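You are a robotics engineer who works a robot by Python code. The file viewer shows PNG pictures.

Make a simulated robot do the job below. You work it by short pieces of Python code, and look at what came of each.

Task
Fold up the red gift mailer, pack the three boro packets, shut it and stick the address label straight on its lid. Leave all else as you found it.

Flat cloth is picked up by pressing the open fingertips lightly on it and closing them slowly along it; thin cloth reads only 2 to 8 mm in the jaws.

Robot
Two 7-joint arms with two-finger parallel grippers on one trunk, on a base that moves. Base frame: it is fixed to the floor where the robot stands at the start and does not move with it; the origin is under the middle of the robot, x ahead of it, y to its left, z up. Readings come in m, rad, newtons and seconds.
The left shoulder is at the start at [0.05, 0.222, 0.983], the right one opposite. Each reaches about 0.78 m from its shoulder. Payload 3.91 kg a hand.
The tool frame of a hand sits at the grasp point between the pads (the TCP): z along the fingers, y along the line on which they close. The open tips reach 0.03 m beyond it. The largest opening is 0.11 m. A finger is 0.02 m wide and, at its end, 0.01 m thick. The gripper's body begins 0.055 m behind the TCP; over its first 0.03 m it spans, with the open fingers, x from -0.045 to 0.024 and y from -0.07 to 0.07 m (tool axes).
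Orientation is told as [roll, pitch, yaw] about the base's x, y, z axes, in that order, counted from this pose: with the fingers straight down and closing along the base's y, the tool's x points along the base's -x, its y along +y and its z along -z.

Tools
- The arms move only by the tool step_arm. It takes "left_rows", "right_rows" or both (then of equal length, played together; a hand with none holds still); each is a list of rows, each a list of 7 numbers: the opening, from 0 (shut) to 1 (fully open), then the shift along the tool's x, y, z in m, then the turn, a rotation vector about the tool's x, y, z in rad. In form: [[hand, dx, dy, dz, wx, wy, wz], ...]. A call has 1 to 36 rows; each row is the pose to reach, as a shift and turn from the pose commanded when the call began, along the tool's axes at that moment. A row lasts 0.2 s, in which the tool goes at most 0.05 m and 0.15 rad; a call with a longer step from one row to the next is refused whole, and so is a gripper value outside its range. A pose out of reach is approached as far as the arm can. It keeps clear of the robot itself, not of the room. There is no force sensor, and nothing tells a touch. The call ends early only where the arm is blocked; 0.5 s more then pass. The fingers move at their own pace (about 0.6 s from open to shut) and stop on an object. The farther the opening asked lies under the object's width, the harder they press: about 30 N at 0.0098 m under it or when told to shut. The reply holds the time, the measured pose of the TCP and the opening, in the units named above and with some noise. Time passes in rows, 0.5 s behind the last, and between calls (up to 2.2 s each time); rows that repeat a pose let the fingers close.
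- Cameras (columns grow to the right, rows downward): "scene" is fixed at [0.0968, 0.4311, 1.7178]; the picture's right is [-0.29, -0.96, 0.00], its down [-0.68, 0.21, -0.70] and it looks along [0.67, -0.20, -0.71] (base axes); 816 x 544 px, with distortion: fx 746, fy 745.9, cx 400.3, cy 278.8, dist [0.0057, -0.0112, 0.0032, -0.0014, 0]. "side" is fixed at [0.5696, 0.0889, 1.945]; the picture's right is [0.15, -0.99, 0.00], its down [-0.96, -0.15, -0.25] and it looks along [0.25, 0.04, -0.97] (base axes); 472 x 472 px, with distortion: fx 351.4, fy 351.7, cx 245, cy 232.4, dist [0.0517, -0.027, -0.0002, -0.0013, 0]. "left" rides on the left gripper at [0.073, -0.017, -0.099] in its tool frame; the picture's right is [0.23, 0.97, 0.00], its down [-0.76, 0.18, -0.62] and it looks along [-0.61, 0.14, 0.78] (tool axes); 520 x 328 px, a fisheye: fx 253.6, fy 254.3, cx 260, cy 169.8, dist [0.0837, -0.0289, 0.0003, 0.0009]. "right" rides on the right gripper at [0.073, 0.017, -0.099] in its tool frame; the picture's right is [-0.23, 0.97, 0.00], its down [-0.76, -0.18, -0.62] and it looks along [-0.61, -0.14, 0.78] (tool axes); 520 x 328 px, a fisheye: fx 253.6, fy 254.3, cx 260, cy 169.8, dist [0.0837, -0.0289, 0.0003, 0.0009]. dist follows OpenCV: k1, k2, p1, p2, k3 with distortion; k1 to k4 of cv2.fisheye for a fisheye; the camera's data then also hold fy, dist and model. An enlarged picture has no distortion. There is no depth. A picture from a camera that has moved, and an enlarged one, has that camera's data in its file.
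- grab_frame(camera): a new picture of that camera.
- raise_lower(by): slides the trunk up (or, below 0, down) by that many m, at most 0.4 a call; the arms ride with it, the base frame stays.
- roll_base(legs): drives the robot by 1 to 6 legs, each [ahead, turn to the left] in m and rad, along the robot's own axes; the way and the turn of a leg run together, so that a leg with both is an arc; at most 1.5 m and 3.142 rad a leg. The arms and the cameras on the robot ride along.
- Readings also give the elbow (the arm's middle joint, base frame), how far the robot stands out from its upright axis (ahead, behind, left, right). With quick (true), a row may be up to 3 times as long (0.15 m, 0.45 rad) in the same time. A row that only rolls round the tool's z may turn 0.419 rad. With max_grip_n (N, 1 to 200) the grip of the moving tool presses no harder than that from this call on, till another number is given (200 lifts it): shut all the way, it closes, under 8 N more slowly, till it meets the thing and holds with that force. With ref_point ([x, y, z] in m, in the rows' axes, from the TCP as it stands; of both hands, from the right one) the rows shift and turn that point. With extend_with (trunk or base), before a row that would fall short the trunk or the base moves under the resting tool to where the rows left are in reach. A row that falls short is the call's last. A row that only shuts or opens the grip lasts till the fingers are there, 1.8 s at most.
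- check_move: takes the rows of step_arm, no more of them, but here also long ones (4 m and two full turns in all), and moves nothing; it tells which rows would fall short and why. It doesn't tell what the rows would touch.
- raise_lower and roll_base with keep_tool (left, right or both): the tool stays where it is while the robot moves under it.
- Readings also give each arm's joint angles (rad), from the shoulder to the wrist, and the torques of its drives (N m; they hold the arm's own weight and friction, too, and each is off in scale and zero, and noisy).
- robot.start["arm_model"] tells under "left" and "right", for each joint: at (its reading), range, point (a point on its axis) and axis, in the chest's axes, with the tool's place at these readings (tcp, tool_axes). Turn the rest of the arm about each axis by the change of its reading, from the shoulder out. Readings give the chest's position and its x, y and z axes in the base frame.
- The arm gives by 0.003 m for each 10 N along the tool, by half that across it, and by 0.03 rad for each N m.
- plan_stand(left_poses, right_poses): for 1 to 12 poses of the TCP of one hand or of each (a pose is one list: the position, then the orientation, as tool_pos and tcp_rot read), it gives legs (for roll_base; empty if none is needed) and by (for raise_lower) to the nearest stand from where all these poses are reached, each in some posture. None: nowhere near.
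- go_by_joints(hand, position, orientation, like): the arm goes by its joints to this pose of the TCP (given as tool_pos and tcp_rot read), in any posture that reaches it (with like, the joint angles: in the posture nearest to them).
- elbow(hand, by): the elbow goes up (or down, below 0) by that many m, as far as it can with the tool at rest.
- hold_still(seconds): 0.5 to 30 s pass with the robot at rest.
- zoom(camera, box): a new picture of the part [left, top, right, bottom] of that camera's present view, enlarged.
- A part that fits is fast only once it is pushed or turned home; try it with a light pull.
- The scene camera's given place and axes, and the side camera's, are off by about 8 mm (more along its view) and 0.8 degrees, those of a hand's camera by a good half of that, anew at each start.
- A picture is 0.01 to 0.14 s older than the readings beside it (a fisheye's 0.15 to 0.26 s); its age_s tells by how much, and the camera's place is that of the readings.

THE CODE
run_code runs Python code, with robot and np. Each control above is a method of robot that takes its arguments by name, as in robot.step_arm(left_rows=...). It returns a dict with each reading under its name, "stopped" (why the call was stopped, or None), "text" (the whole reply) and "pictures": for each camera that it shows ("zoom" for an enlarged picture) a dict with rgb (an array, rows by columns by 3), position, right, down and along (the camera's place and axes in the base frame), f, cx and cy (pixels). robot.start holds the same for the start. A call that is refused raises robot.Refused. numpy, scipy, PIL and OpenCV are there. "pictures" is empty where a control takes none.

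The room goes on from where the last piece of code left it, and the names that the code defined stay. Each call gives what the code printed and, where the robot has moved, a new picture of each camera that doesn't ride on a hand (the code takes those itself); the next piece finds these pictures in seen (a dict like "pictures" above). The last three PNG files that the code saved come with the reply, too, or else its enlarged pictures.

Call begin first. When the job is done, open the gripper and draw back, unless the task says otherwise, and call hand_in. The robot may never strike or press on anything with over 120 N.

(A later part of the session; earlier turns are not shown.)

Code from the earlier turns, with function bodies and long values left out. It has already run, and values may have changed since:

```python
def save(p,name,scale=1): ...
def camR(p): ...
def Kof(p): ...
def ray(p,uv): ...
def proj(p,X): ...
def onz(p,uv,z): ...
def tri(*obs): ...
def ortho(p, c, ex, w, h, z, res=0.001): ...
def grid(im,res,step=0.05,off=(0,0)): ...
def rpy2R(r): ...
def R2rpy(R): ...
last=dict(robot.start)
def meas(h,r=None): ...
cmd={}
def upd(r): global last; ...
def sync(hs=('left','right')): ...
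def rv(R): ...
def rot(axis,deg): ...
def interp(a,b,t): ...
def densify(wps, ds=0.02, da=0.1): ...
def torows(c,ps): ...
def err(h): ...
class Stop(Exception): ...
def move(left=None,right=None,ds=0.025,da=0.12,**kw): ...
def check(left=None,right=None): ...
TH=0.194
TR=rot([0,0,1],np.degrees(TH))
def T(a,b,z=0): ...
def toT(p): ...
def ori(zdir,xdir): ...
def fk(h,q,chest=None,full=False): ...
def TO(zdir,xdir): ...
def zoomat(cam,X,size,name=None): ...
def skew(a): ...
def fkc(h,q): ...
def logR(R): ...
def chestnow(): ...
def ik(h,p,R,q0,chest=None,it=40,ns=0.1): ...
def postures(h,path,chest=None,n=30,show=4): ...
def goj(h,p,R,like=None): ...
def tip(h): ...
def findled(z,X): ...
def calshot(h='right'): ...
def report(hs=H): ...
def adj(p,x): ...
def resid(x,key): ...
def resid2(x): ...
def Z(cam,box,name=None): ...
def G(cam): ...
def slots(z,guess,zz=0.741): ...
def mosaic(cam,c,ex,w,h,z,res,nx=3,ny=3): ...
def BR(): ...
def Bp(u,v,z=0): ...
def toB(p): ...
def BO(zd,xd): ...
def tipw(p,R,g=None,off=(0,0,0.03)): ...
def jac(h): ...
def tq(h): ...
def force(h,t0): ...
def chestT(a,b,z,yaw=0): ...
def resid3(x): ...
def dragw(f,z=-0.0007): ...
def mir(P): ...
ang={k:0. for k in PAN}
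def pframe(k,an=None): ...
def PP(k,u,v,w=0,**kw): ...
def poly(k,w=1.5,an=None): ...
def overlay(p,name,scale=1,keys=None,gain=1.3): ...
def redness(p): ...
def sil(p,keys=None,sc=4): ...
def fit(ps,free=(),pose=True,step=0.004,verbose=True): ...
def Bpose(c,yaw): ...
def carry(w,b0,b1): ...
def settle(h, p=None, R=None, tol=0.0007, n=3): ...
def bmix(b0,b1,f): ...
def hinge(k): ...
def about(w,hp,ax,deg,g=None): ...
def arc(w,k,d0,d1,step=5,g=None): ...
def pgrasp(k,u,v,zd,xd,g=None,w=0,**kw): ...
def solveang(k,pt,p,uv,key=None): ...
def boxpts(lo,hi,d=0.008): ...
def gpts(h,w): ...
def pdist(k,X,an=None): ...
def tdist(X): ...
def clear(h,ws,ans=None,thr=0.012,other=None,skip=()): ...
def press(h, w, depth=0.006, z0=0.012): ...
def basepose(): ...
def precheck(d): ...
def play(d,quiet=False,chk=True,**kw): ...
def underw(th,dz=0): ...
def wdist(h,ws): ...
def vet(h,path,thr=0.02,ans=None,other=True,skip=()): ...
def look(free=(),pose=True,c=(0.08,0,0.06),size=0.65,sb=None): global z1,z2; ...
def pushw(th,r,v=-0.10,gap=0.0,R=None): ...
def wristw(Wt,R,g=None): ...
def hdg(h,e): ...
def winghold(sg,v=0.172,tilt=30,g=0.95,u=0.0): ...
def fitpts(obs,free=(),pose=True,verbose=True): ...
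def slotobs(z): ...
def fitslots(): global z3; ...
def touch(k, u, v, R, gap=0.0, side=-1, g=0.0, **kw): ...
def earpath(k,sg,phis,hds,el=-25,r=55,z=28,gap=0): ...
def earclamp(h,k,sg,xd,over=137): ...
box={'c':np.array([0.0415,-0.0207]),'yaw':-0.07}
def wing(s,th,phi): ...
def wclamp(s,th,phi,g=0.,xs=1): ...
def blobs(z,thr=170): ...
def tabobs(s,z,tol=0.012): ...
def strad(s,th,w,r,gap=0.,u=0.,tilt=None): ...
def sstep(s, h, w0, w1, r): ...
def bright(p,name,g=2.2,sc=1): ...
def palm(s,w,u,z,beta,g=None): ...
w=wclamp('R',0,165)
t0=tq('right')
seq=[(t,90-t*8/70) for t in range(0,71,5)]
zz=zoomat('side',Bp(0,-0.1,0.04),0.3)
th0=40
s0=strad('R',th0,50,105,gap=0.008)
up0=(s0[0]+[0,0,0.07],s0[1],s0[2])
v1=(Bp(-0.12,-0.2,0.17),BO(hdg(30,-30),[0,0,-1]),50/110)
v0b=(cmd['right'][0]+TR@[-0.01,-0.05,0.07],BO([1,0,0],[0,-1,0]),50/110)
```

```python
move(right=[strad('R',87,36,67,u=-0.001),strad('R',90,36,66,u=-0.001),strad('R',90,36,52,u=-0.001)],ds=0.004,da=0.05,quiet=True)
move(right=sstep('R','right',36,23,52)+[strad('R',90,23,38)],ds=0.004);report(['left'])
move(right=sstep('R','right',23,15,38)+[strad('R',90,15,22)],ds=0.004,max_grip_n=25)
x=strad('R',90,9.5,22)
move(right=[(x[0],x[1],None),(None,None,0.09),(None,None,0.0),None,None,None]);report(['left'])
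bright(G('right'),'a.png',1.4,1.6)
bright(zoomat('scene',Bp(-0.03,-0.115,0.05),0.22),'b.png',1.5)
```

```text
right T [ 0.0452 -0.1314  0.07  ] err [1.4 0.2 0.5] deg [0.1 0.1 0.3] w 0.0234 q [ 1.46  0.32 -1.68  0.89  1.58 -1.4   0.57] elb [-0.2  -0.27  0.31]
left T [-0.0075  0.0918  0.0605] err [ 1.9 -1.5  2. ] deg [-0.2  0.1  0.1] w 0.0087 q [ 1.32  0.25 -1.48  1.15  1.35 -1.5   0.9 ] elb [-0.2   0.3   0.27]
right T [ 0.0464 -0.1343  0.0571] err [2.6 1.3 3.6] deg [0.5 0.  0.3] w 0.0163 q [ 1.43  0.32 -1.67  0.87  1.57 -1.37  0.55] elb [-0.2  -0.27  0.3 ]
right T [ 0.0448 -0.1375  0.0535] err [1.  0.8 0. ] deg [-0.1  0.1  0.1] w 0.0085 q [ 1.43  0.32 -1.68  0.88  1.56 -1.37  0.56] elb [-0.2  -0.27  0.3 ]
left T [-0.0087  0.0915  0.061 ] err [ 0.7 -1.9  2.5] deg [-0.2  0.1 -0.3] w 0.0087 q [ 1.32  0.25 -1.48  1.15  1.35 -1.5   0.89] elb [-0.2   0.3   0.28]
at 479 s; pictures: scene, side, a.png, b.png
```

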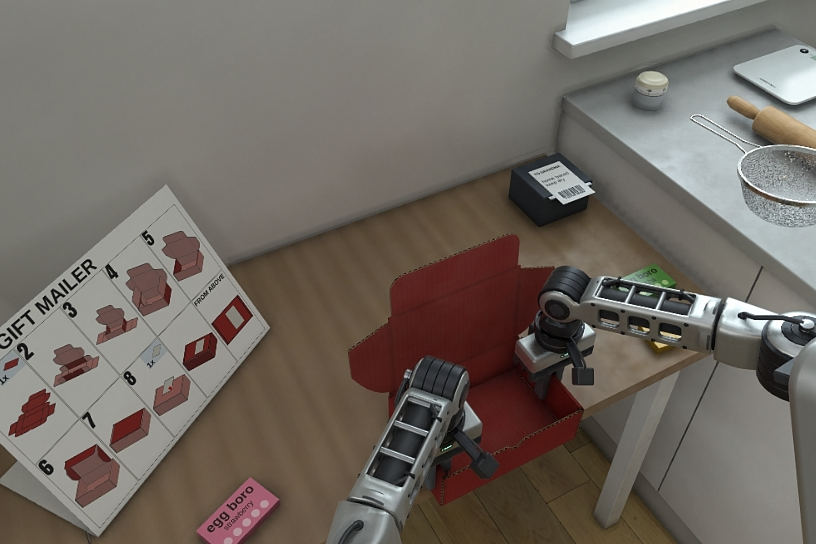

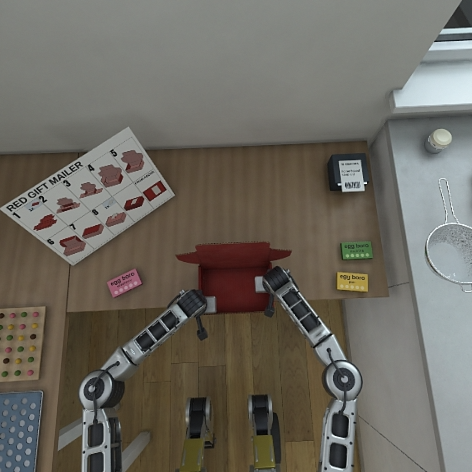

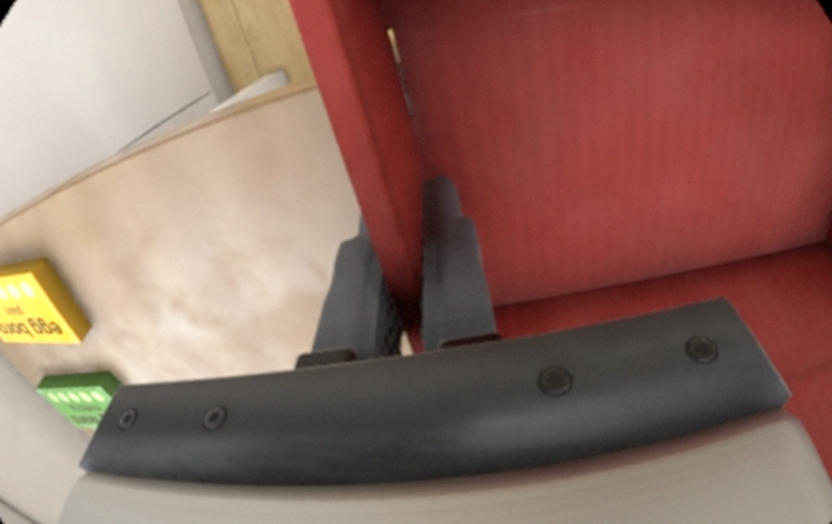

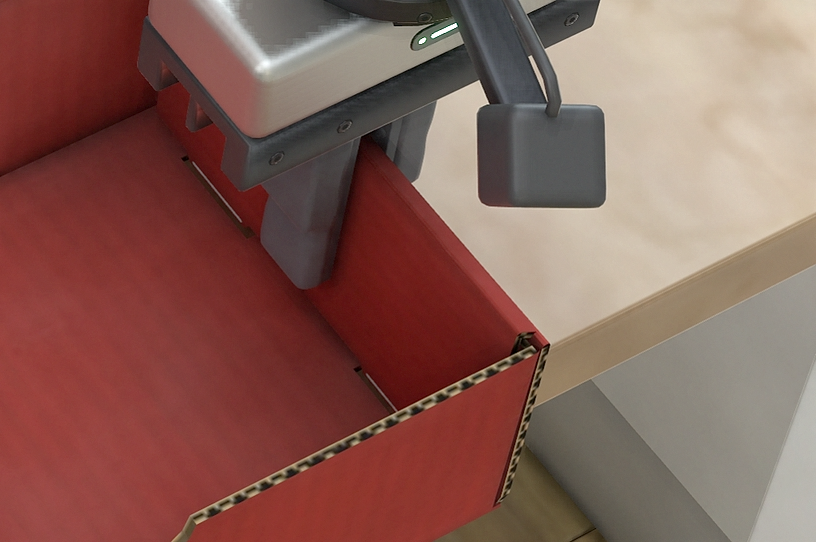

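```python
x=strad('R',90,16,22);move(right=[(None,None,0.11),(None,None,x[2]),x,None],max_grip_n=200,quiet=True)
move(right=[palm('R',16,0.015,0.035,20),palm('R',16,0.039,0.042,42)],ds=0.006,da=0.06)
x=palm('R',9.5,0.039,0.042,42);move(right=[(x[0],x[1],None)]+[(None,None,0.)]*7,max_grip_n=5,quiet=True)
t0=tq('right')
for z in np.arange(0.039,0.002,-0.003):
    move(right=[palm('R',9.5,0.039,z,42,0.),None],ds=0.003,quiet=True);F=force('right',t0)@TR
    print('%.3f'%z,'tip',toB(tip('right')).round(4),'F',F.round(1),last['right_width'])
    if F[2]>33: break
report(['left'])
bright({'rgb':G('right')['rgb'][::-1,::-1]},'a.png',1.4,1.6)
bright(zoomat('scene',Bp(-0.0,-0.115,0.04),0.22),'b.png',1.5)
```

```text
right T [ 0.0632 -0.1333  0.0637] err [ 0.5  1.8 -0.6] deg [0.4 0.4 0.2] w 0.0162 q [ 1.41  0.59 -1.81  1.51  0.7  -0.92  1.33] elb [-0.23 -0.34  0.3 ]
0.039 tip [ 0.0393 -0.1118  0.0389] F [-1.8 -0.1  2.9] 0.0102
0.036 tip [ 0.0394 -0.1119  0.0386] F [0.9 0.1 5.5] 0.0098
0.033 tip [ 0.0415 -0.1122  0.0354] F [-1.  -0.1  6.5] 0.0097
0.030 tip [ 0.0406 -0.1131  0.0354] F [-0.8 -1.2  7.3] 0.0098
0.027 tip [ 0.0412 -0.1122  0.0309] F [2.8 0.  7.9] 0.0097
0.024 tip [ 0.0406 -0.1117  0.0318] F [-0.6 -1.7 11.7] 0.009
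0.021 tip [ 0.0405 -0.1129  0.0309] F [-3.1 -3.1 17.6] 0.009
0.018 tip [ 0.0395 -0.114   0.0293] F [-3.  -2.5 21.5] 0.0092
0.015 tip [ 0.0411 -0.1123  0.0264] F [-3.1 -2.1 23.4] 0.0098
0.012 tip [ 0.0404 -0.112   0.0269] F [-2.3 -2.7 25.8] 0.0098
0.009 tip [ 0.0404 -0.1117  0.0266] F [-3.3 -3.6 30.8] 0.0098
STOPPED None
right T [ 0.0639 -0.1356  0.0488] err [ 1.2  2.8 20.5] deg [0.3 0.7 0.3] w 0.0099 q [ 1.4   0.58 -1.83  1.47  0.7  -0.88  1.33] elb [-0.23 -0.34  0.29]
Traceback (most recent call last):
  File "code92", line 7, in <module>
    move(right=[palm('R',9.5,0.039,z,42,0.),None],ds=0.003,quiet=True);F=force('right',t0)@TR
    ~~~~^^^^^^^^^^^^^^^^^^^^^^^^^^^^^^^^^^^^^^^^^^^^^^^^^^^^^^^^^^^^^^
  File "code8", line 48, in move
    return play(densify(w,ds,da),**kw)
  File "code40", line 19, in play
    print('STOPPED',r['stopped']);report(hs);sync(hs);raise Stop(r['stopped'])
                                                      ^^^^^^^^^^^^^^^^^^^^^^^^
Stop: None
at 494 s; pictures: scene, side
```

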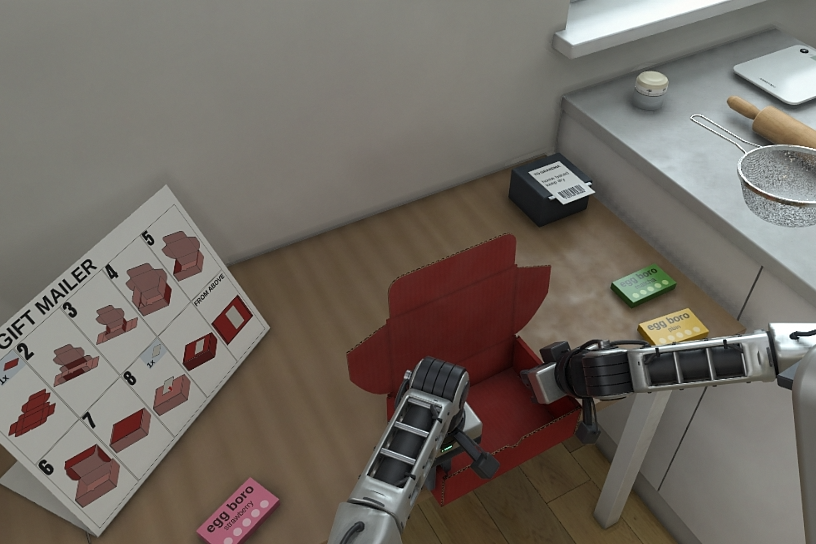

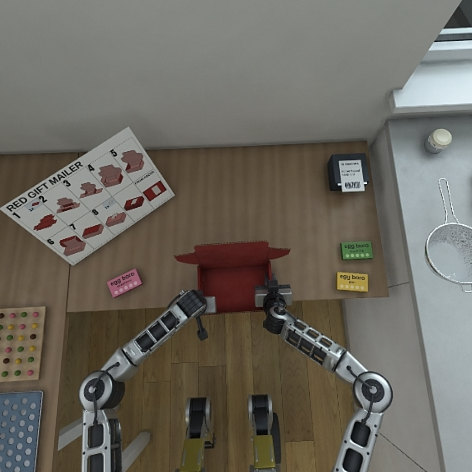

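```python
cmd['right']=palm('R',9.5,0.039,0.006,42,0.)[:2]
print((force('right',t0)@TR).round(1))
bright({'rgb':G('right')['rgb'][::-1,::-1]},'a.png',1.4,1.6)
move(right=[palm('R',9.5,0.039,0.016,42,0.)],ds=0.003,quiet=True)
move(right=[(None,None,g_) for g_ in (0.1,0.13,0.16,0.2,0.22,0.22)],max_grip_n=200,quiet=True)
move(right=[palm('R',9.5,0.039,0.04,42,0.22),None],ds=0.004,quiet=True)
move(right=[palm('R',9.5,0.01,0.07,20,0.25),palm('R',9.5,-0.01,0.12,0,0.25)],ds=0.01,da=0.08)
ang.update(outR=89.5,spR=84,inR=96)
bright(zoomat('scene',Bp(-0.0,-0.115,0.04),0.22),'b.png',1.5)
bright(G('right'),'c.png',1.4,1.6)
```

```text
[-4.3 -4.4 35.3]
right T [ 0.0343 -0.1379  0.1509] err [0.5 0.4 0.9] deg [0.3 0.3 0.1] w 0.0271 q [ 1.6   0.4  -1.67  1.04  1.64 -1.51  0.63] elb [-0.21 -0.29  0.36]
at 501 s; pictures: scene, side, a.png, b.png, c.png
```

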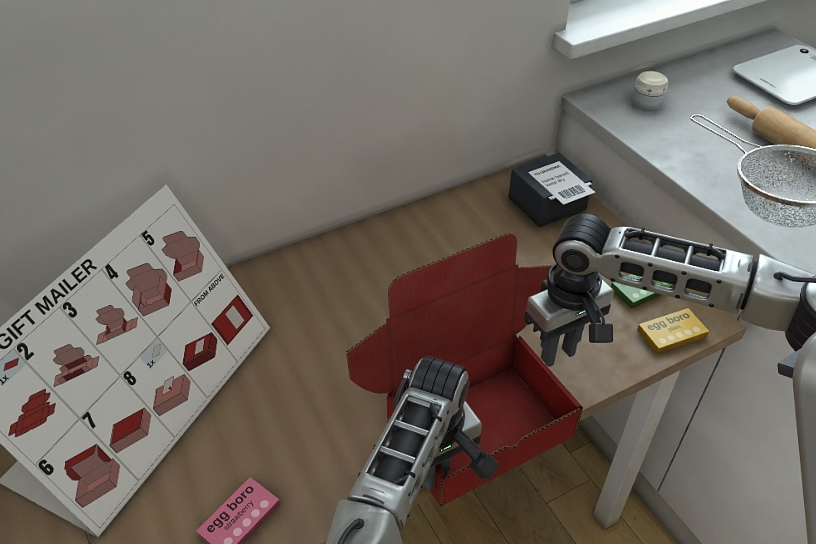

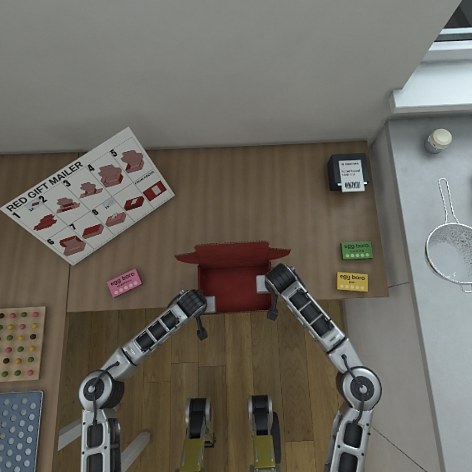

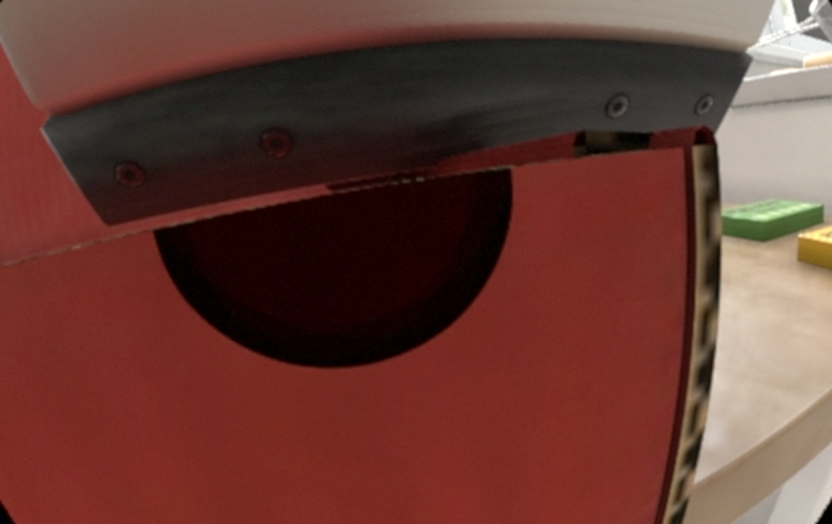

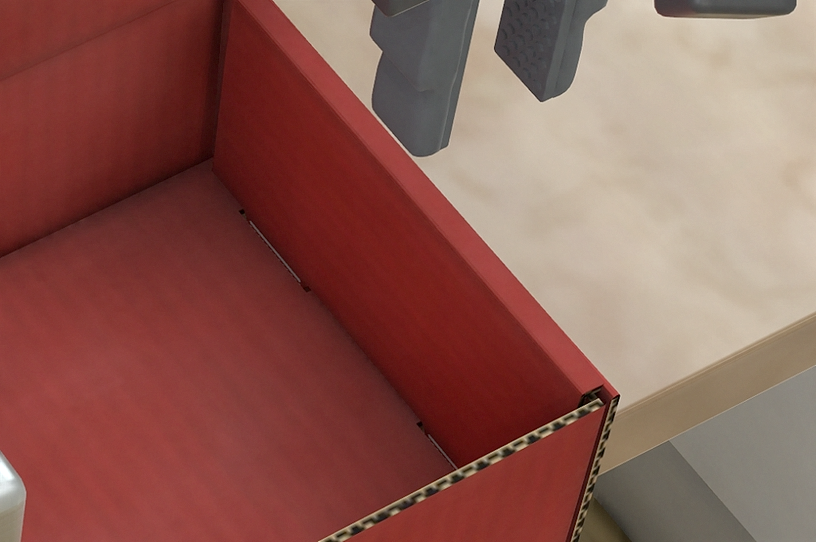

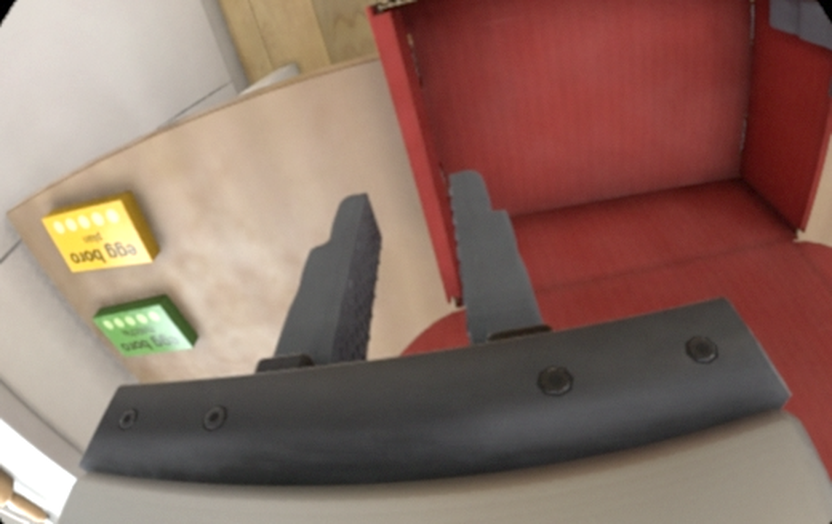

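```python
move(right=[(T(-0.05,-0.28,0.2),None)],quiet=True)
move(left=[(cmd['left'][0]+TR@[0.055,0,0.0],None)],ds=0.006)
move(left=[(None,None,g_) for g_ in (0.1,0.13,0.2,0.25,0.25)]+[(cmd['left'][0]+[0,0,0.08],None),(T(-0.06,0.25,0.22),None)],max_grip_n=200,quiet=True)
box['c']=box['c']+np.array([0.055,0])
zb=zoomat('side',Bp(0,0,0.04),0.32);overlay(zb,'a.png',2)
zp1=zoomat('side',T(0.11,-0.42,0.02),0.27);zp2=zoomat('scene',T(0.11,-0.42,0.02),0.3);save(zp1,'b.png',2);save(zp2,'c.png')
```

```text
left T [0.0455 0.0932 0.0599] err [-0.2 -0.2  1.4] deg [-0.1  0.1 -0. ] w 0.0087 q [ 1.34  0.04 -1.45  0.66  1.35 -1.45  0.62] elb [-0.2   0.24  0.29]
at 510 s; pictures: scene, side, a.png, b.png, c.png
```

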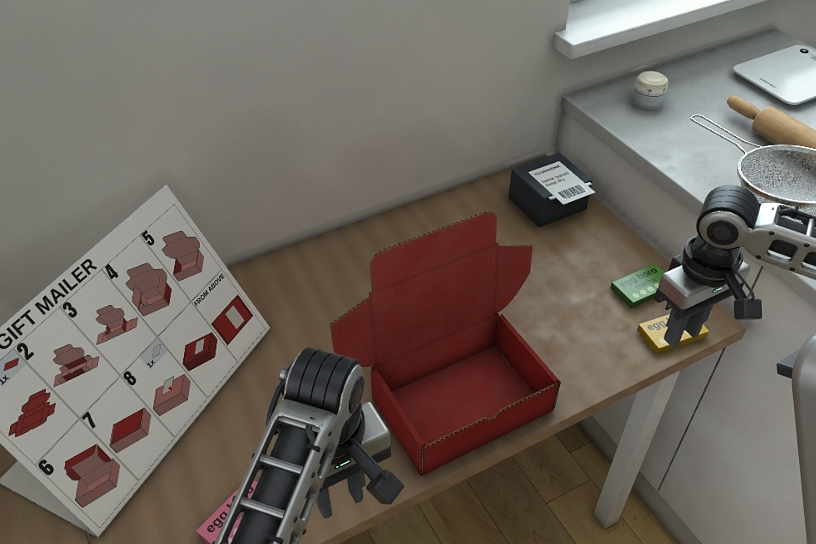

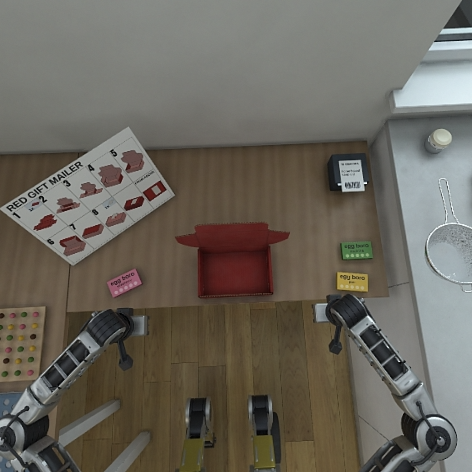

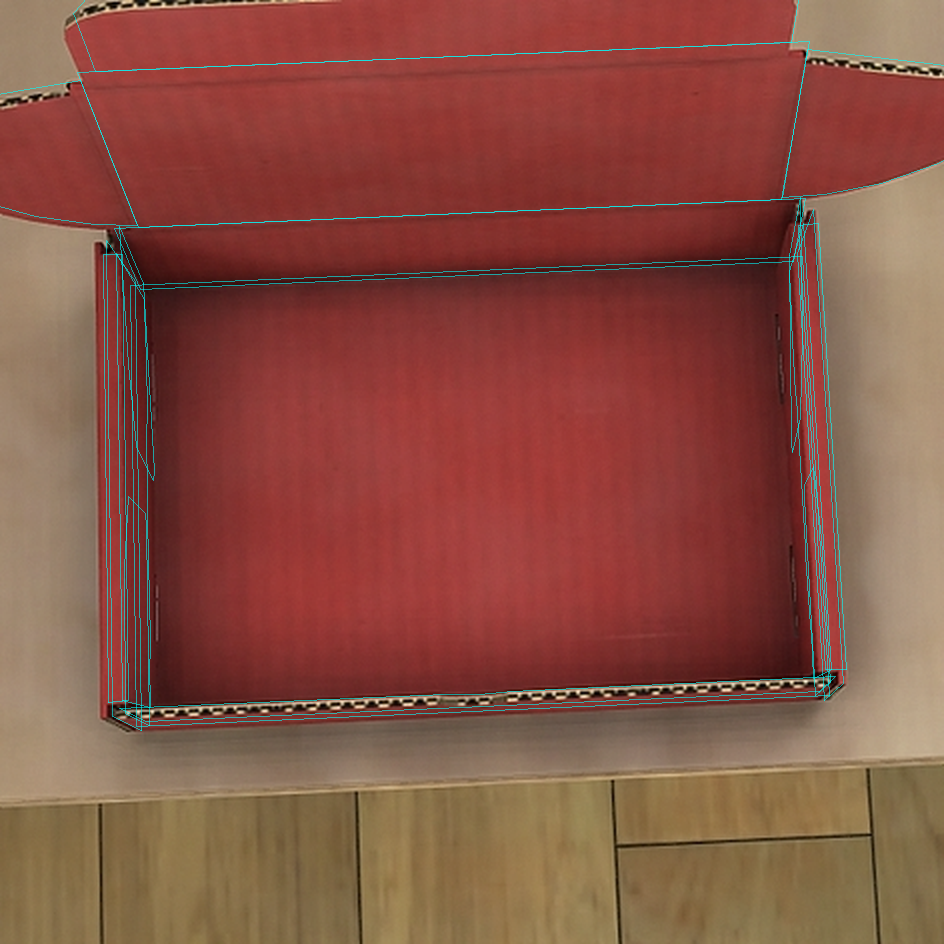

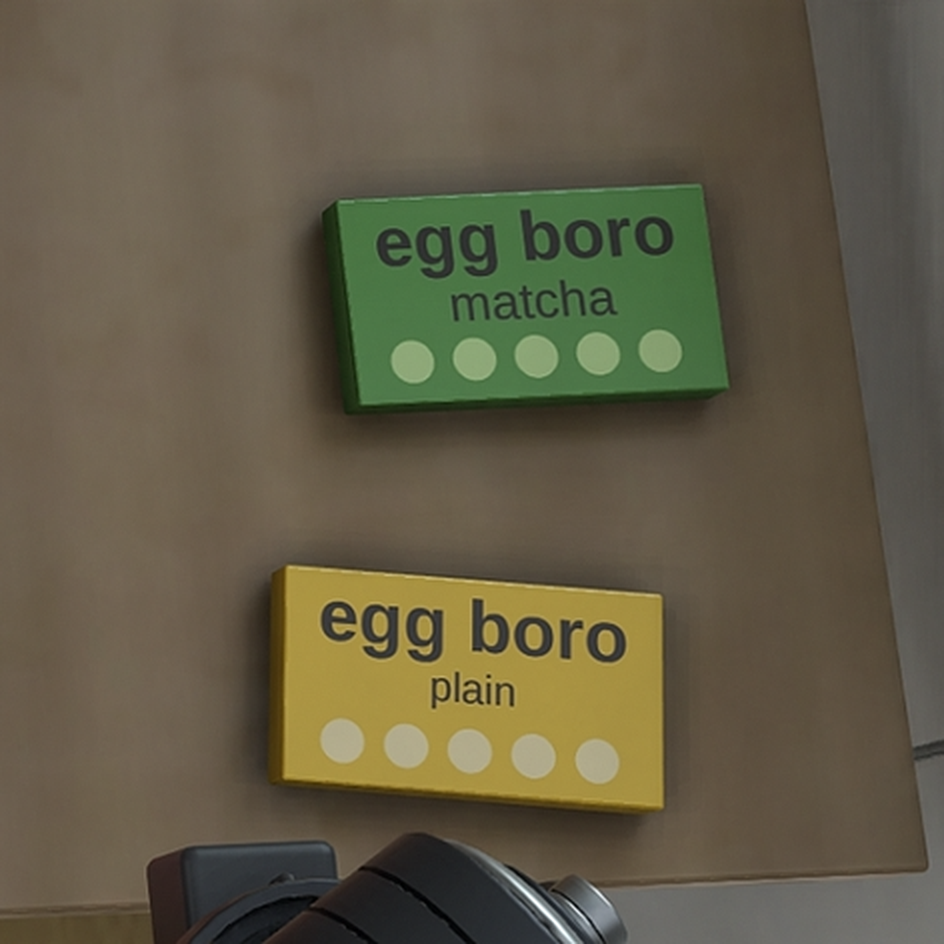

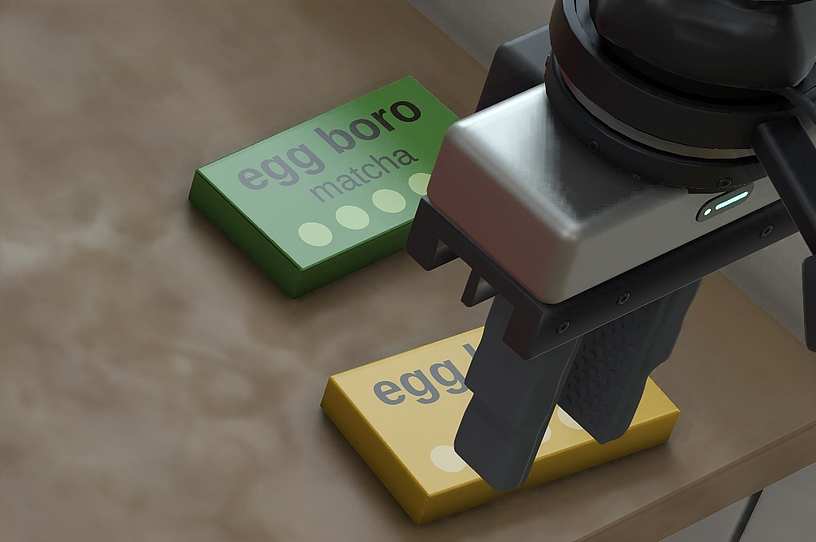

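```python
import inspect
print(box, ang)
ps=G('side'); pc=G('scene')
save(ps,'s_side.png') if False else None
```

```text
[[ 0.9812 -0.1928  0.    ]
 [ 0.1928  0.9812  0.    ]
 [ 0.      0.      1.    ]] 'numpy.ndarray' object has no attribute '__name__'
{'c': array([ 0.0988, -0.0234]), 'yaw': -0.010104226819221539} {'base': 0.0, 'front': 89.5, 'back': 84.5, 'lid': -0.5, 'tuck': 0.0, 'ebL': 93, 'efL': 90, 'outL': 89.3, 'spL': 84, 'inL': 96, 'flL': 0.0, 'ebR': 93, 'efR': 90, 'outR': 89.5, 'spR': 84, 'inR': 96, 'flR': 2}
at 510 s; pictures: none, as the robot has not moved
```

```python
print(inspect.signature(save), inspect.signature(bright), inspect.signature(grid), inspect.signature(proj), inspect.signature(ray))
from PIL import Image
Image.fromarray(ps['rgb']).resize((944,944),Image.LANCZOS).save('s_side.png')
Image.fromarray(pc['rgb']).resize((1632,1088),Image.LANCZOS).save('s_scene.png')
print(T(0,0,0), TH, basepose(), chestnow())
```

```text
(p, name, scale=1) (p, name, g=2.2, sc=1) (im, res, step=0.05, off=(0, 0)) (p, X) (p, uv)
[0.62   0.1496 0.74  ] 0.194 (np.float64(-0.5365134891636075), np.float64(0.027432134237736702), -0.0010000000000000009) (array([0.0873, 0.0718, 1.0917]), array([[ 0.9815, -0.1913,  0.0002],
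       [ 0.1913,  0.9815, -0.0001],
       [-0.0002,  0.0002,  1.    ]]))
at 510 s; pictures: s_side.png, s_scene.png
```

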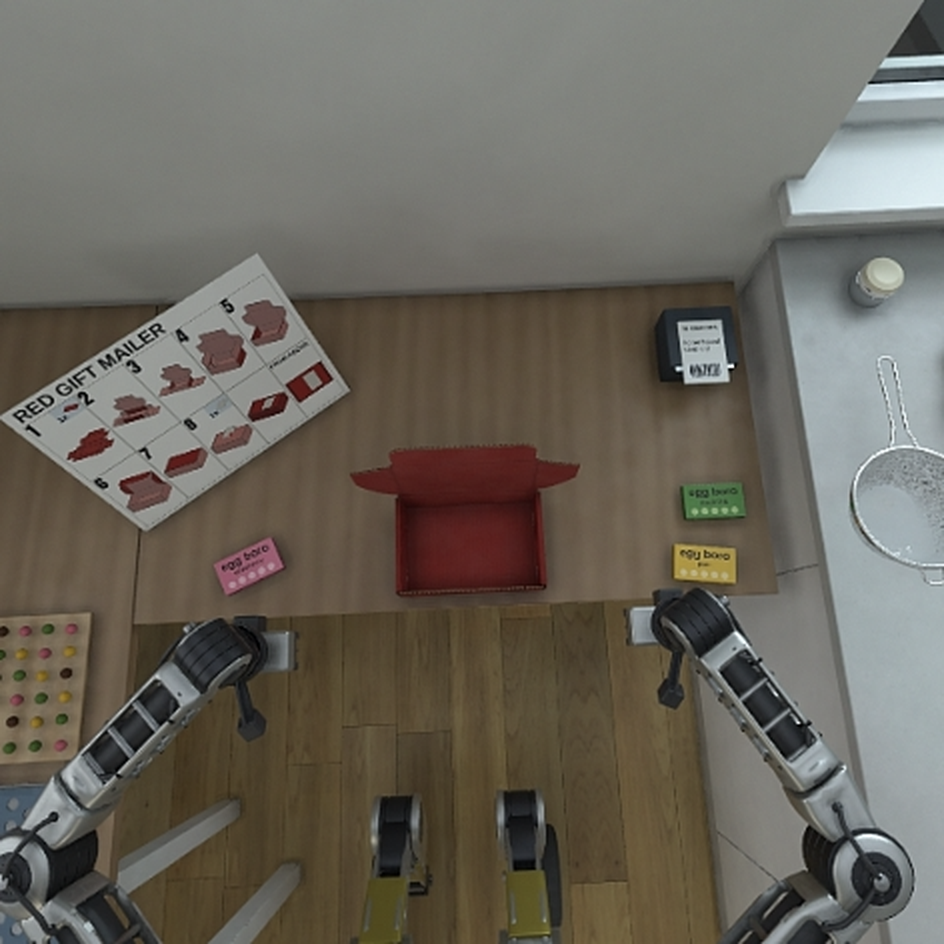

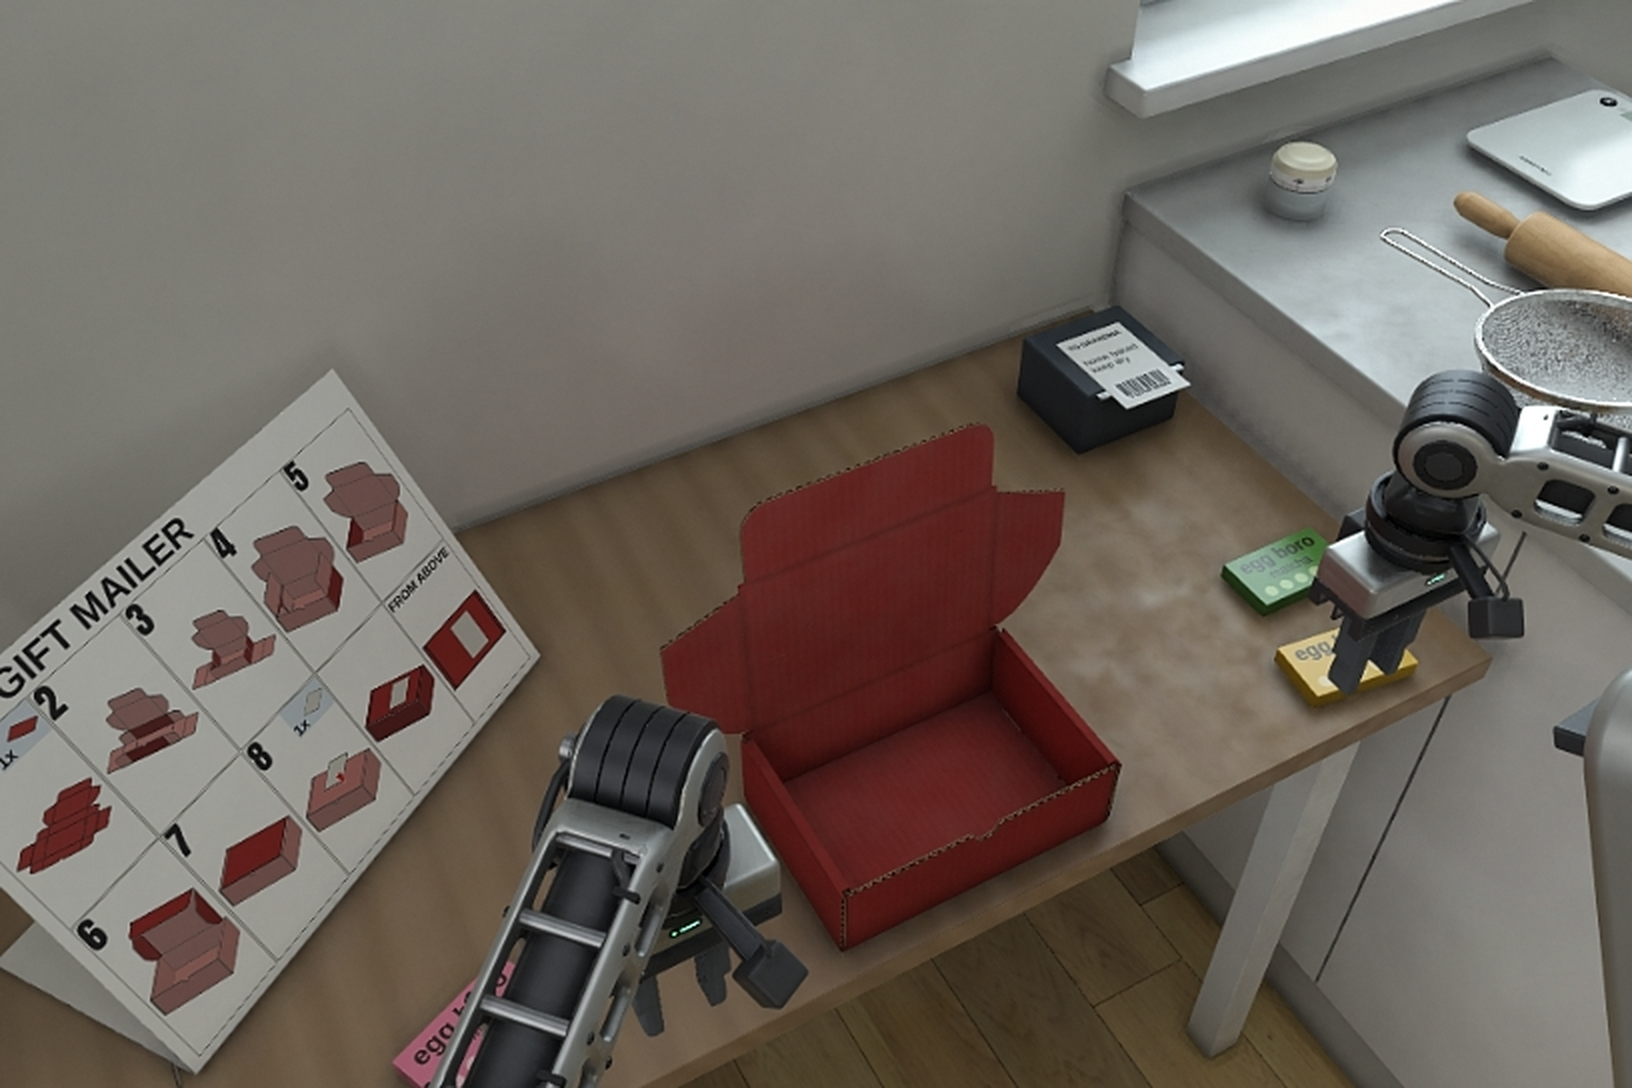

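```python
np.set_printoptions(precision=4,suppress=True)
def tt(*obs):
    r=tri(*obs)
    return r
print(tt((zp1,(337/2,200/2)),(zp2,(198,169))))
zl1=zoomat('side',T(0.42,-0.45,0.05),0.22); zl2=zoomat('scene',T(0.42,-0.45,0.05),0.25)
save(zl1,'l1.png',2); save(zl2,'l2.png',1.5 if False else 1)
zk=zoomat('side',T(0.087,0.355,0.02),0.2); save(zk,'k1.png',2)
print(zl1['rgb'].shape, zl2['rgb'].shape)
```

```text
(array([ 0.8802, -0.1995,  0.7549]), [0.0001, 0.0001])
(472, 472, 3) (542, 816, 3)
at 510 s; pictures: l1.png, l2.png, k1.png
```

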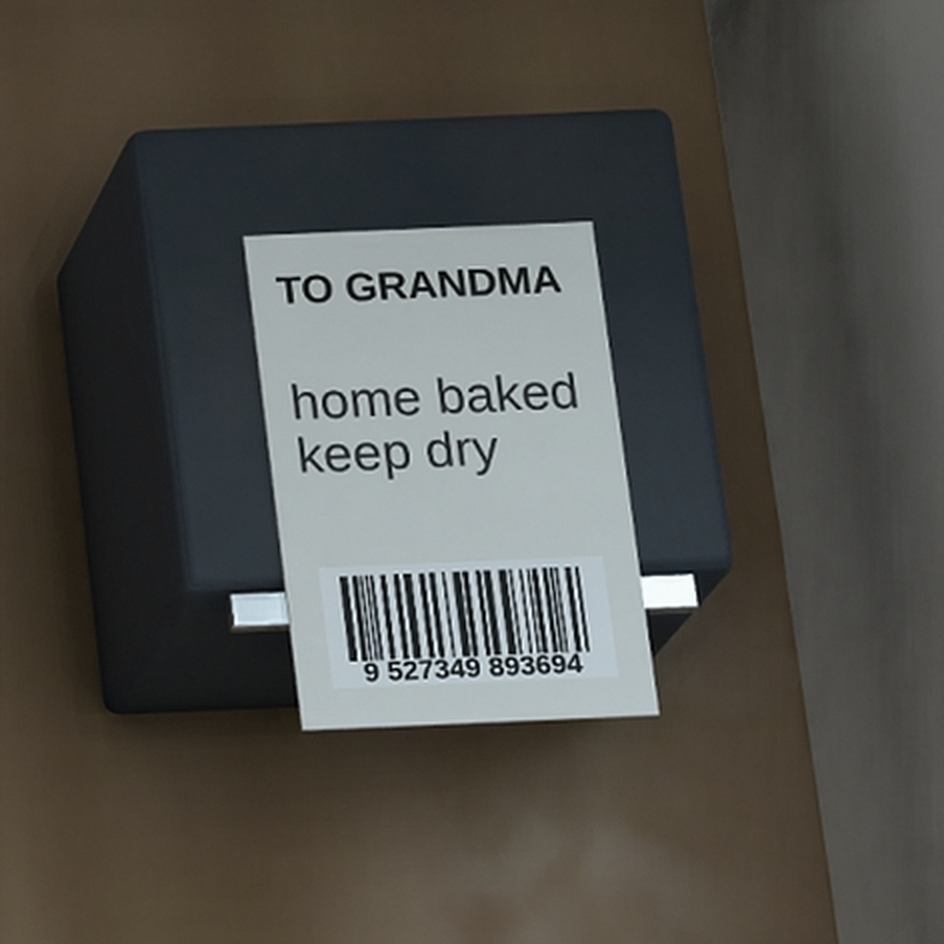

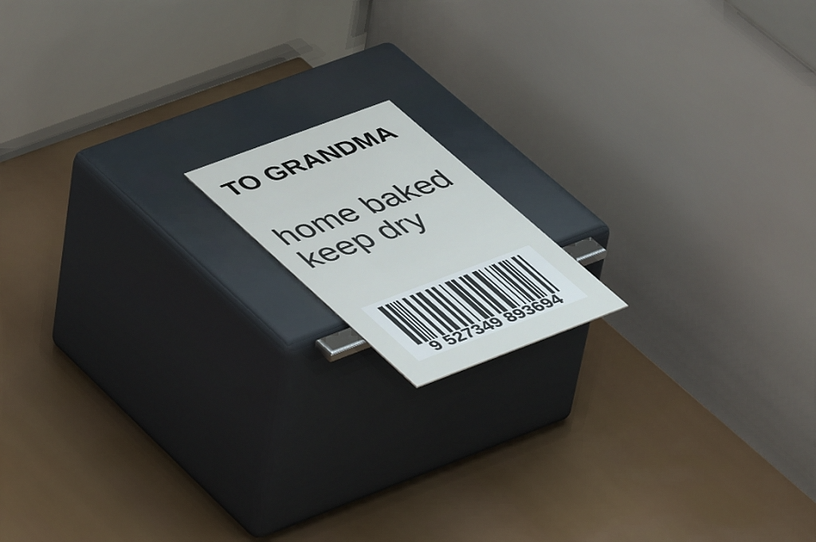

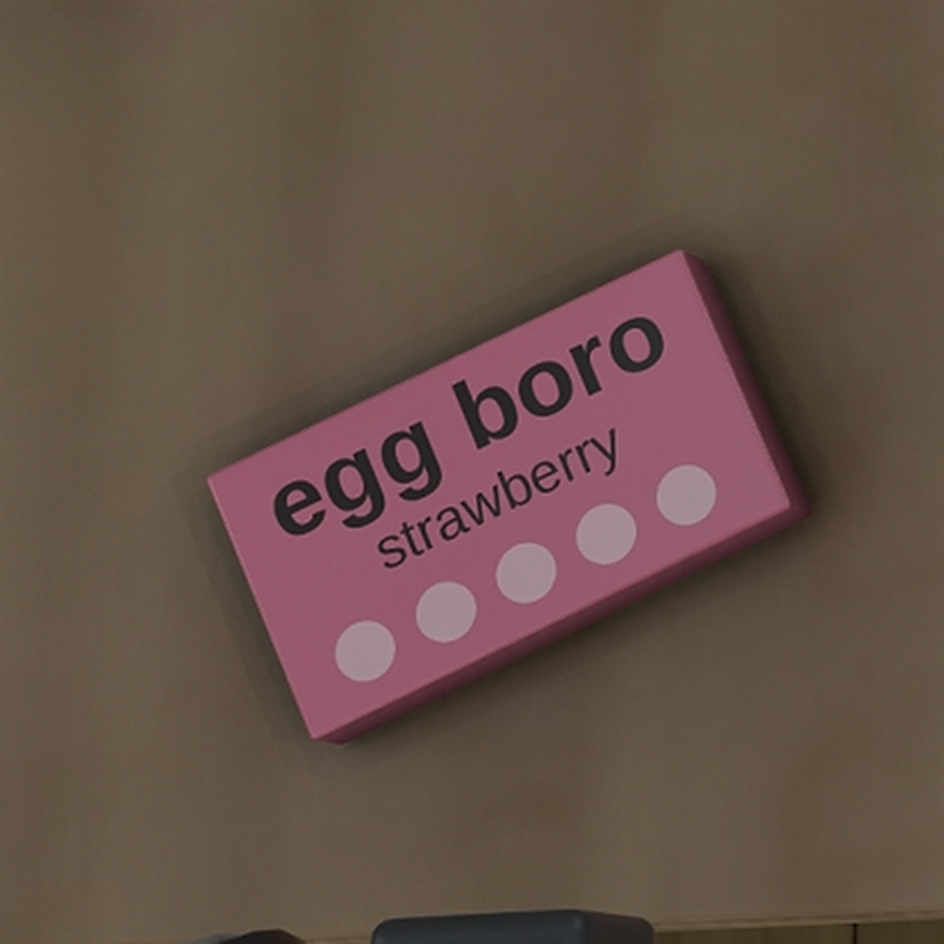

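```python
def t2(a,b,pa,pb,sa=2,sb=1):
    X,e=tri((pa,(a[0]/sa,a[1]/sa)),(pb,(b[0]/sb,b[1]/sb)))
    return toT(X),e
print('green')
for a,b in [((337,200),(198,169)),((702,184),(412,76)),((360,405),(302,270))]:
    print(t2(a,b,zp1,zp2))
print('yellow')
for a,b in [((286,565),(331,376)),((283,779),(429,496)),((664,808),(680,410))]:
    print(t2(a,b,zp1,zp2))
print('label')
LAB=[]
for a,b in [((244,237),(184,173)),((592,222),(390,100)),((659,714),(628,307)),((302,730),(416,387))]:
    r=t2(a,b,zl1,zl2); print(r); LAB.append(r[0])
LAB=np.array(LAB)
print('printer')
for a,b in [((133,133),(77,155)),((668,111),(390,43)),((731,563),(609,229)),((188,588),(288,348)),((231,594),(317,341)),((232,628),(331,353)),((696,606),(606,251))]:
    print(t2(a,b,zl1,zl2))
```

```text
green
(array([ 0.188 , -0.3927,  0.0149]), [0.0001, 0.0001])
(array([ 0.1885, -0.4947,  0.0137]), [0.0002, 0.0002])
(array([ 0.1307, -0.3922,  0.0154]), [0.0005, 0.0005])
yellow
(array([ 0.0876, -0.3674,  0.0156]), [0.0002, 0.0002])
(array([ 0.0306, -0.36  ,  0.0162]), [0.0005, 0.0005])
(array([ 0.0187, -0.461 ,  0.0155]), [0.0007, 0.0007])
label
(array([ 0.4666, -0.3982,  0.0747]), [0.0002, 0.0002])
(array([ 0.467 , -0.4744,  0.0741]), [0.0, 0.0])
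(array([ 0.3537, -0.4749,  0.073 ]), [0.0001, 0.0001])
(array([ 0.3531, -0.3982,  0.0741]), [0.0002, 0.0002])
printer
(array([ 0.4936, -0.378 ,  0.0711]), [0.0003, 0.0003])
(array([ 0.4942, -0.4956,  0.0707]), [0.0001, 0.0001])
(array([ 0.3882, -0.4959,  0.0702]), [0.0001, 0.0001])
(array([ 0.3868, -0.3782,  0.0723]), [0.0, 0.0])
(array([ 0.3849, -0.387 ,  0.0727]), [0.0001, 0.0001])
(array([ 0.3765, -0.3857,  0.0748]), [0.0002, 0.0002])
(array([ 0.3778, -0.486 ,  0.0728]), [0.0, 0.0])
at 510 s; pictures: none, as the robot has not moved
```

```python
def quad(p,pts,z,s=2):
    Q=np.array([toT(onz(p,(u/s,v/s),0.740+z)) for u,v in pts]); c=Q.mean(0)
    d=(Q[1]-Q[0])+(Q[2]-Q[3]); e=(Q[0]-Q[3])+(Q[1]-Q[2])
    return c, np.degrees(np.arctan2(d[1],d[0]))+90, np.degrees(np.arctan2(e[1],e[0])), np.linalg.norm(d)/2, np.linalg.norm(e)/2
PK={}
PK['green']=quad(zp1,[(337,200),(702,184),(729,388),(360,405)],0.0155)
PK['yellow']=quad(zp1,[(286,565),(662,593),(664,808),(283,779)],0.0155)
PK['pink']=quad(zk,[(207,477),(681,250),(790,508),(313,738)],0.0155)
for k,v in PK.items(): print(k,v)
print(last['text'])
```

```text
Traceback (most recent call last):
  File "code99", line 7, in <module>
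    PK['green']=quad(zp1,[(337,200),(702,184),(729,388),(360,405)],0.0155)
                ~~~~^^^^^^^^^^^^^^^^^^^^^^^^^^^^^^^^^^^^^^^^^^^^^^^^^^^^^^
  File "code99", line 5, in quad
    return c, np.degrees(np.arctan2(d[1],d[0]))+90, np.degrees(np.arctan2(e[1],e[0])), np.linalg.norm(d)/2, np.linalg.norm(e)/2
                                    ~^^^
IndexError: index 1 is out of bounds for axis 0 with size 1
at 510 s; pictures: none, as the robot has not moved
```

```python
print(onz(zp1,(100,100),0.755), toT(onz(zp1,(100,100),0.755)))
def onT(p,uv,z): return np.ravel(toT(np.ravel(onz(p,uv,0.740+z))))
def quad(p,pts,z,s=2):
    Q=np.array([onT(p,(u/s,v/s),z) for u,v in pts]); c=Q.mean(0)
    d=(Q[1]-Q[0])+(Q[2]-Q[3]); e=(Q[0]-Q[3])+(Q[1]-Q[2])
    return c, np.degrees(np.arctan2(d[1],d[0]))+90, np.degrees(np.arctan2(e[1],e[0])), np.linalg.norm(d)/2, np.linalg.norm(e)/2
PK={}
PK['green']=quad(zp1,[(337,200),(702,184),(729,388),(360,405)],0.0155)
PK['yellow']=quad(zp1,[(286,565),(662,593),(664,808),(283,779)],0.0155)
PK['pink']=quad(zk,[(207,477),(681,250),(790,508),(313,738)],0.0155)
for k,v in PK.items(): print(k,v)
print(type(last), list(last.keys()) if isinstance(last,dict) else '')
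print(last.get('text'))
```

```text
[[ 0.8745 -0.162   0.755 ]] [[ 0.1896 -0.3548  0.015 ]]
green (array([ 0.1592, -0.4433,  0.0155]), np.float64(0.08967884025530282), np.float64(-0.09740773599543238), np.float64(0.1015392253448271), np.float64(0.05739437932057385))
yellow (array([ 0.0528, -0.4145,  0.0155]), np.float64(-6.836053239339023), np.float64(-6.917884573300991), np.float64(0.10169744137064847), np.float64(0.05773688360584225))
pink (array([0.0832, 0.3507, 0.0155]), np.float64(23.96525756211419), np.float64(24.01917858497003), np.float64(0.10102086866206901), np.float64(0.05719887349101611))
<class 'dict'> ['stopped', 'text', 'time', 'left_tool_pos', 'left_tcp_rot', 'left_width', 'left_joint angles', 'left_joint torques', 'left_elbow', 'right_tool_pos', 'right_tcp_rot', 'right_width', 'right_joint angles', 'right_joint torques', 'right_elbow', "left joints allow a turn about the tool's z of", 'trunk travel left (down, up)', 'robot x, y, heading', 'stands out', 'chest position', 'chest axes', 'pictures']
time: 510.2
left_tool_pos: [0.5133, 0.3849, 0.9625]
left_tcp_rot: [-0.002, 0.004, 0.204]
left_width: 0.0279
left_joint angles: [1.536, 0.782, -1.323, 1.618, 1.56, -1.796, 0.843]
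left_joint torques: [14.58, -0.8, 7.96, -0.26, -0.01, -0.07, 0.04]
left_elbow: [0.2735, 0.5359, 1.089]
right_tool_pos: [0.6265, -0.1352, 0.9418]
right_tcp_rot: [0.005, 0.007, 0.195]
right_width: 0.0271
right_joint angles: [1.689, 0.937, -1.613, 1.525, 1.644, -1.63, 0.585]
right_joint torques: [14.28, -0.43, 5.13, 0.14, -0.01, -0.07, -0.07]
right_elbow: [0.4105, -0.3218, 1.1129]
left joints allow a turn about the tool's z of: [3.84, -2.094]
trunk travel left (down, up): [-0.339, 0.144]
robot x, y, heading: [0.0883, 0.0731, 0.193]
stands out: [0.539, 0.293, 0.487, 0.513]
chest position: [0.0873, 0.0718, 1.0917]
chest axes: [[0.9815, 0.1913, -0.0002], [-0.1913, 0.9815, 0.0002], [0.0002, -0.0001, 1.0]]
at 510 s; pictures: none, as the robot has not moved
```

```python
Rdn=TO((0,0,-1),(-1,0,0))
print(Rdn)
sync(('left','right'))
L=[(T(-0.12,0.33,0.22),Rdn,0.25)]; Rr=[(T(-0.12,-0.36,0.22),Rdn,0.25)]
move(left=L,right=Rr)
r=robot.roll_base(legs=[[0.2,0]]); upd(r); sync(('left','right'))
print(r['stopped'], basepose(), toT(chestnow()[0]))
for h in ('left','right'): print(toT(np.array(r[h+'_tool_pos'])), toT(np.array(r[h+'_elbow'])), r[h+'_joint angles'])
```

```text
[[-0.9812 -0.1928  0.    ]
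 [-0.1928  0.9812  0.    ]
 [ 0.      0.     -1.    ]]
left T [-0.1177  0.3281  0.219 ] err [ 2.3 -1.9 -1. ] deg [-0.1  0.2  0. ] w 0.0279 q [ 1.48  1.1  -1.27  1.85  1.6  -1.8   0.75] elb [-0.33  0.51  0.34]
right T [-0.1197 -0.3597  0.2191] err [ 0.3  0.3 -0.9] deg [-0.1 -0.4  0.2] w 0.0271 q [ 1.72  1.26 -1.57  1.74  1.64 -1.7   0.48] elb [-0.38 -0.47  0.37]
None (np.float64(-0.33633351004810735), np.float64(0.026523310097483772), -0.0010000000000000009) [-0.3384  0.0274  0.3521]
[0.0826 0.3283 0.2183] [-0.1357  0.5029  0.3453] [1.485, 1.1, -1.272, 1.85, 1.599, -1.799, 0.75]
[ 0.081  -0.3585  0.2183] [-0.1846 -0.475   0.3648] [1.721, 1.265, -1.567, 1.745, 1.637, -1.702, 0.482]
at 514 s; pictures: scene, side
```

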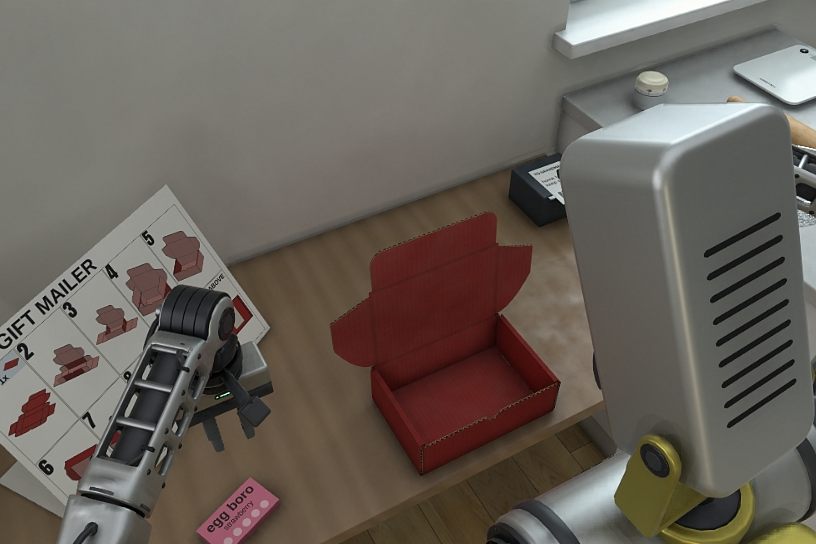

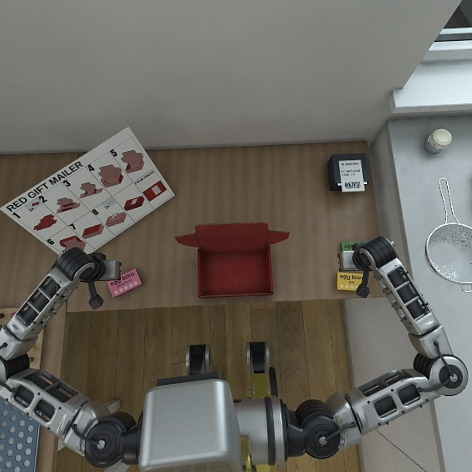

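```python
def Rh(h): return TO((0,0,-1),(np.cos(np.radians(h)),np.sin(np.radians(h)),0))
cp=PK['pink'][0]; cy=PK['yellow'][0]; cg=PK['green'][0]
Rp=Rh(24+90); Ry=Rh(-6.9+90); Rg=Rh(90)
L=[(T(cp[0],cp[1],0.15),Rp,0.75),(T(cp[0],cp[1],0.075),Rp,0.75)]
Rr=[(T(cy[0],cy[1],0.15),Ry,0.72),(T(cy[0],cy[1],0.075),Ry,0.72)]
move(left=L,right=Rr)
gl=G('left'); gr=G('right')
Image.fromarray(np.hstack([gl['rgb'],gr['rgb']])).resize((1560,492),Image.LANCZOS).save('h.png')
```

```text
left T [0.0834 0.349  0.0774] err [ 0.2 -1.7  2.4] deg [-0.   0.4 -0.1] w 0.0821 q [ 1.21  1.13 -1.41  1.8   1.39 -1.45 -0.49] elb [-0.15  0.51  0.31]
right T [ 0.0521 -0.4136  0.0754] err [-0.7  0.9  0.4] deg [ 0.1 -0.1  0. ] w 0.0797 q [ 1.41  1.39 -1.68  1.71  1.5  -1.31  2.02] elb [-0.22 -0.48  0.34]
at 518 s; pictures: scene, side, h.png
```

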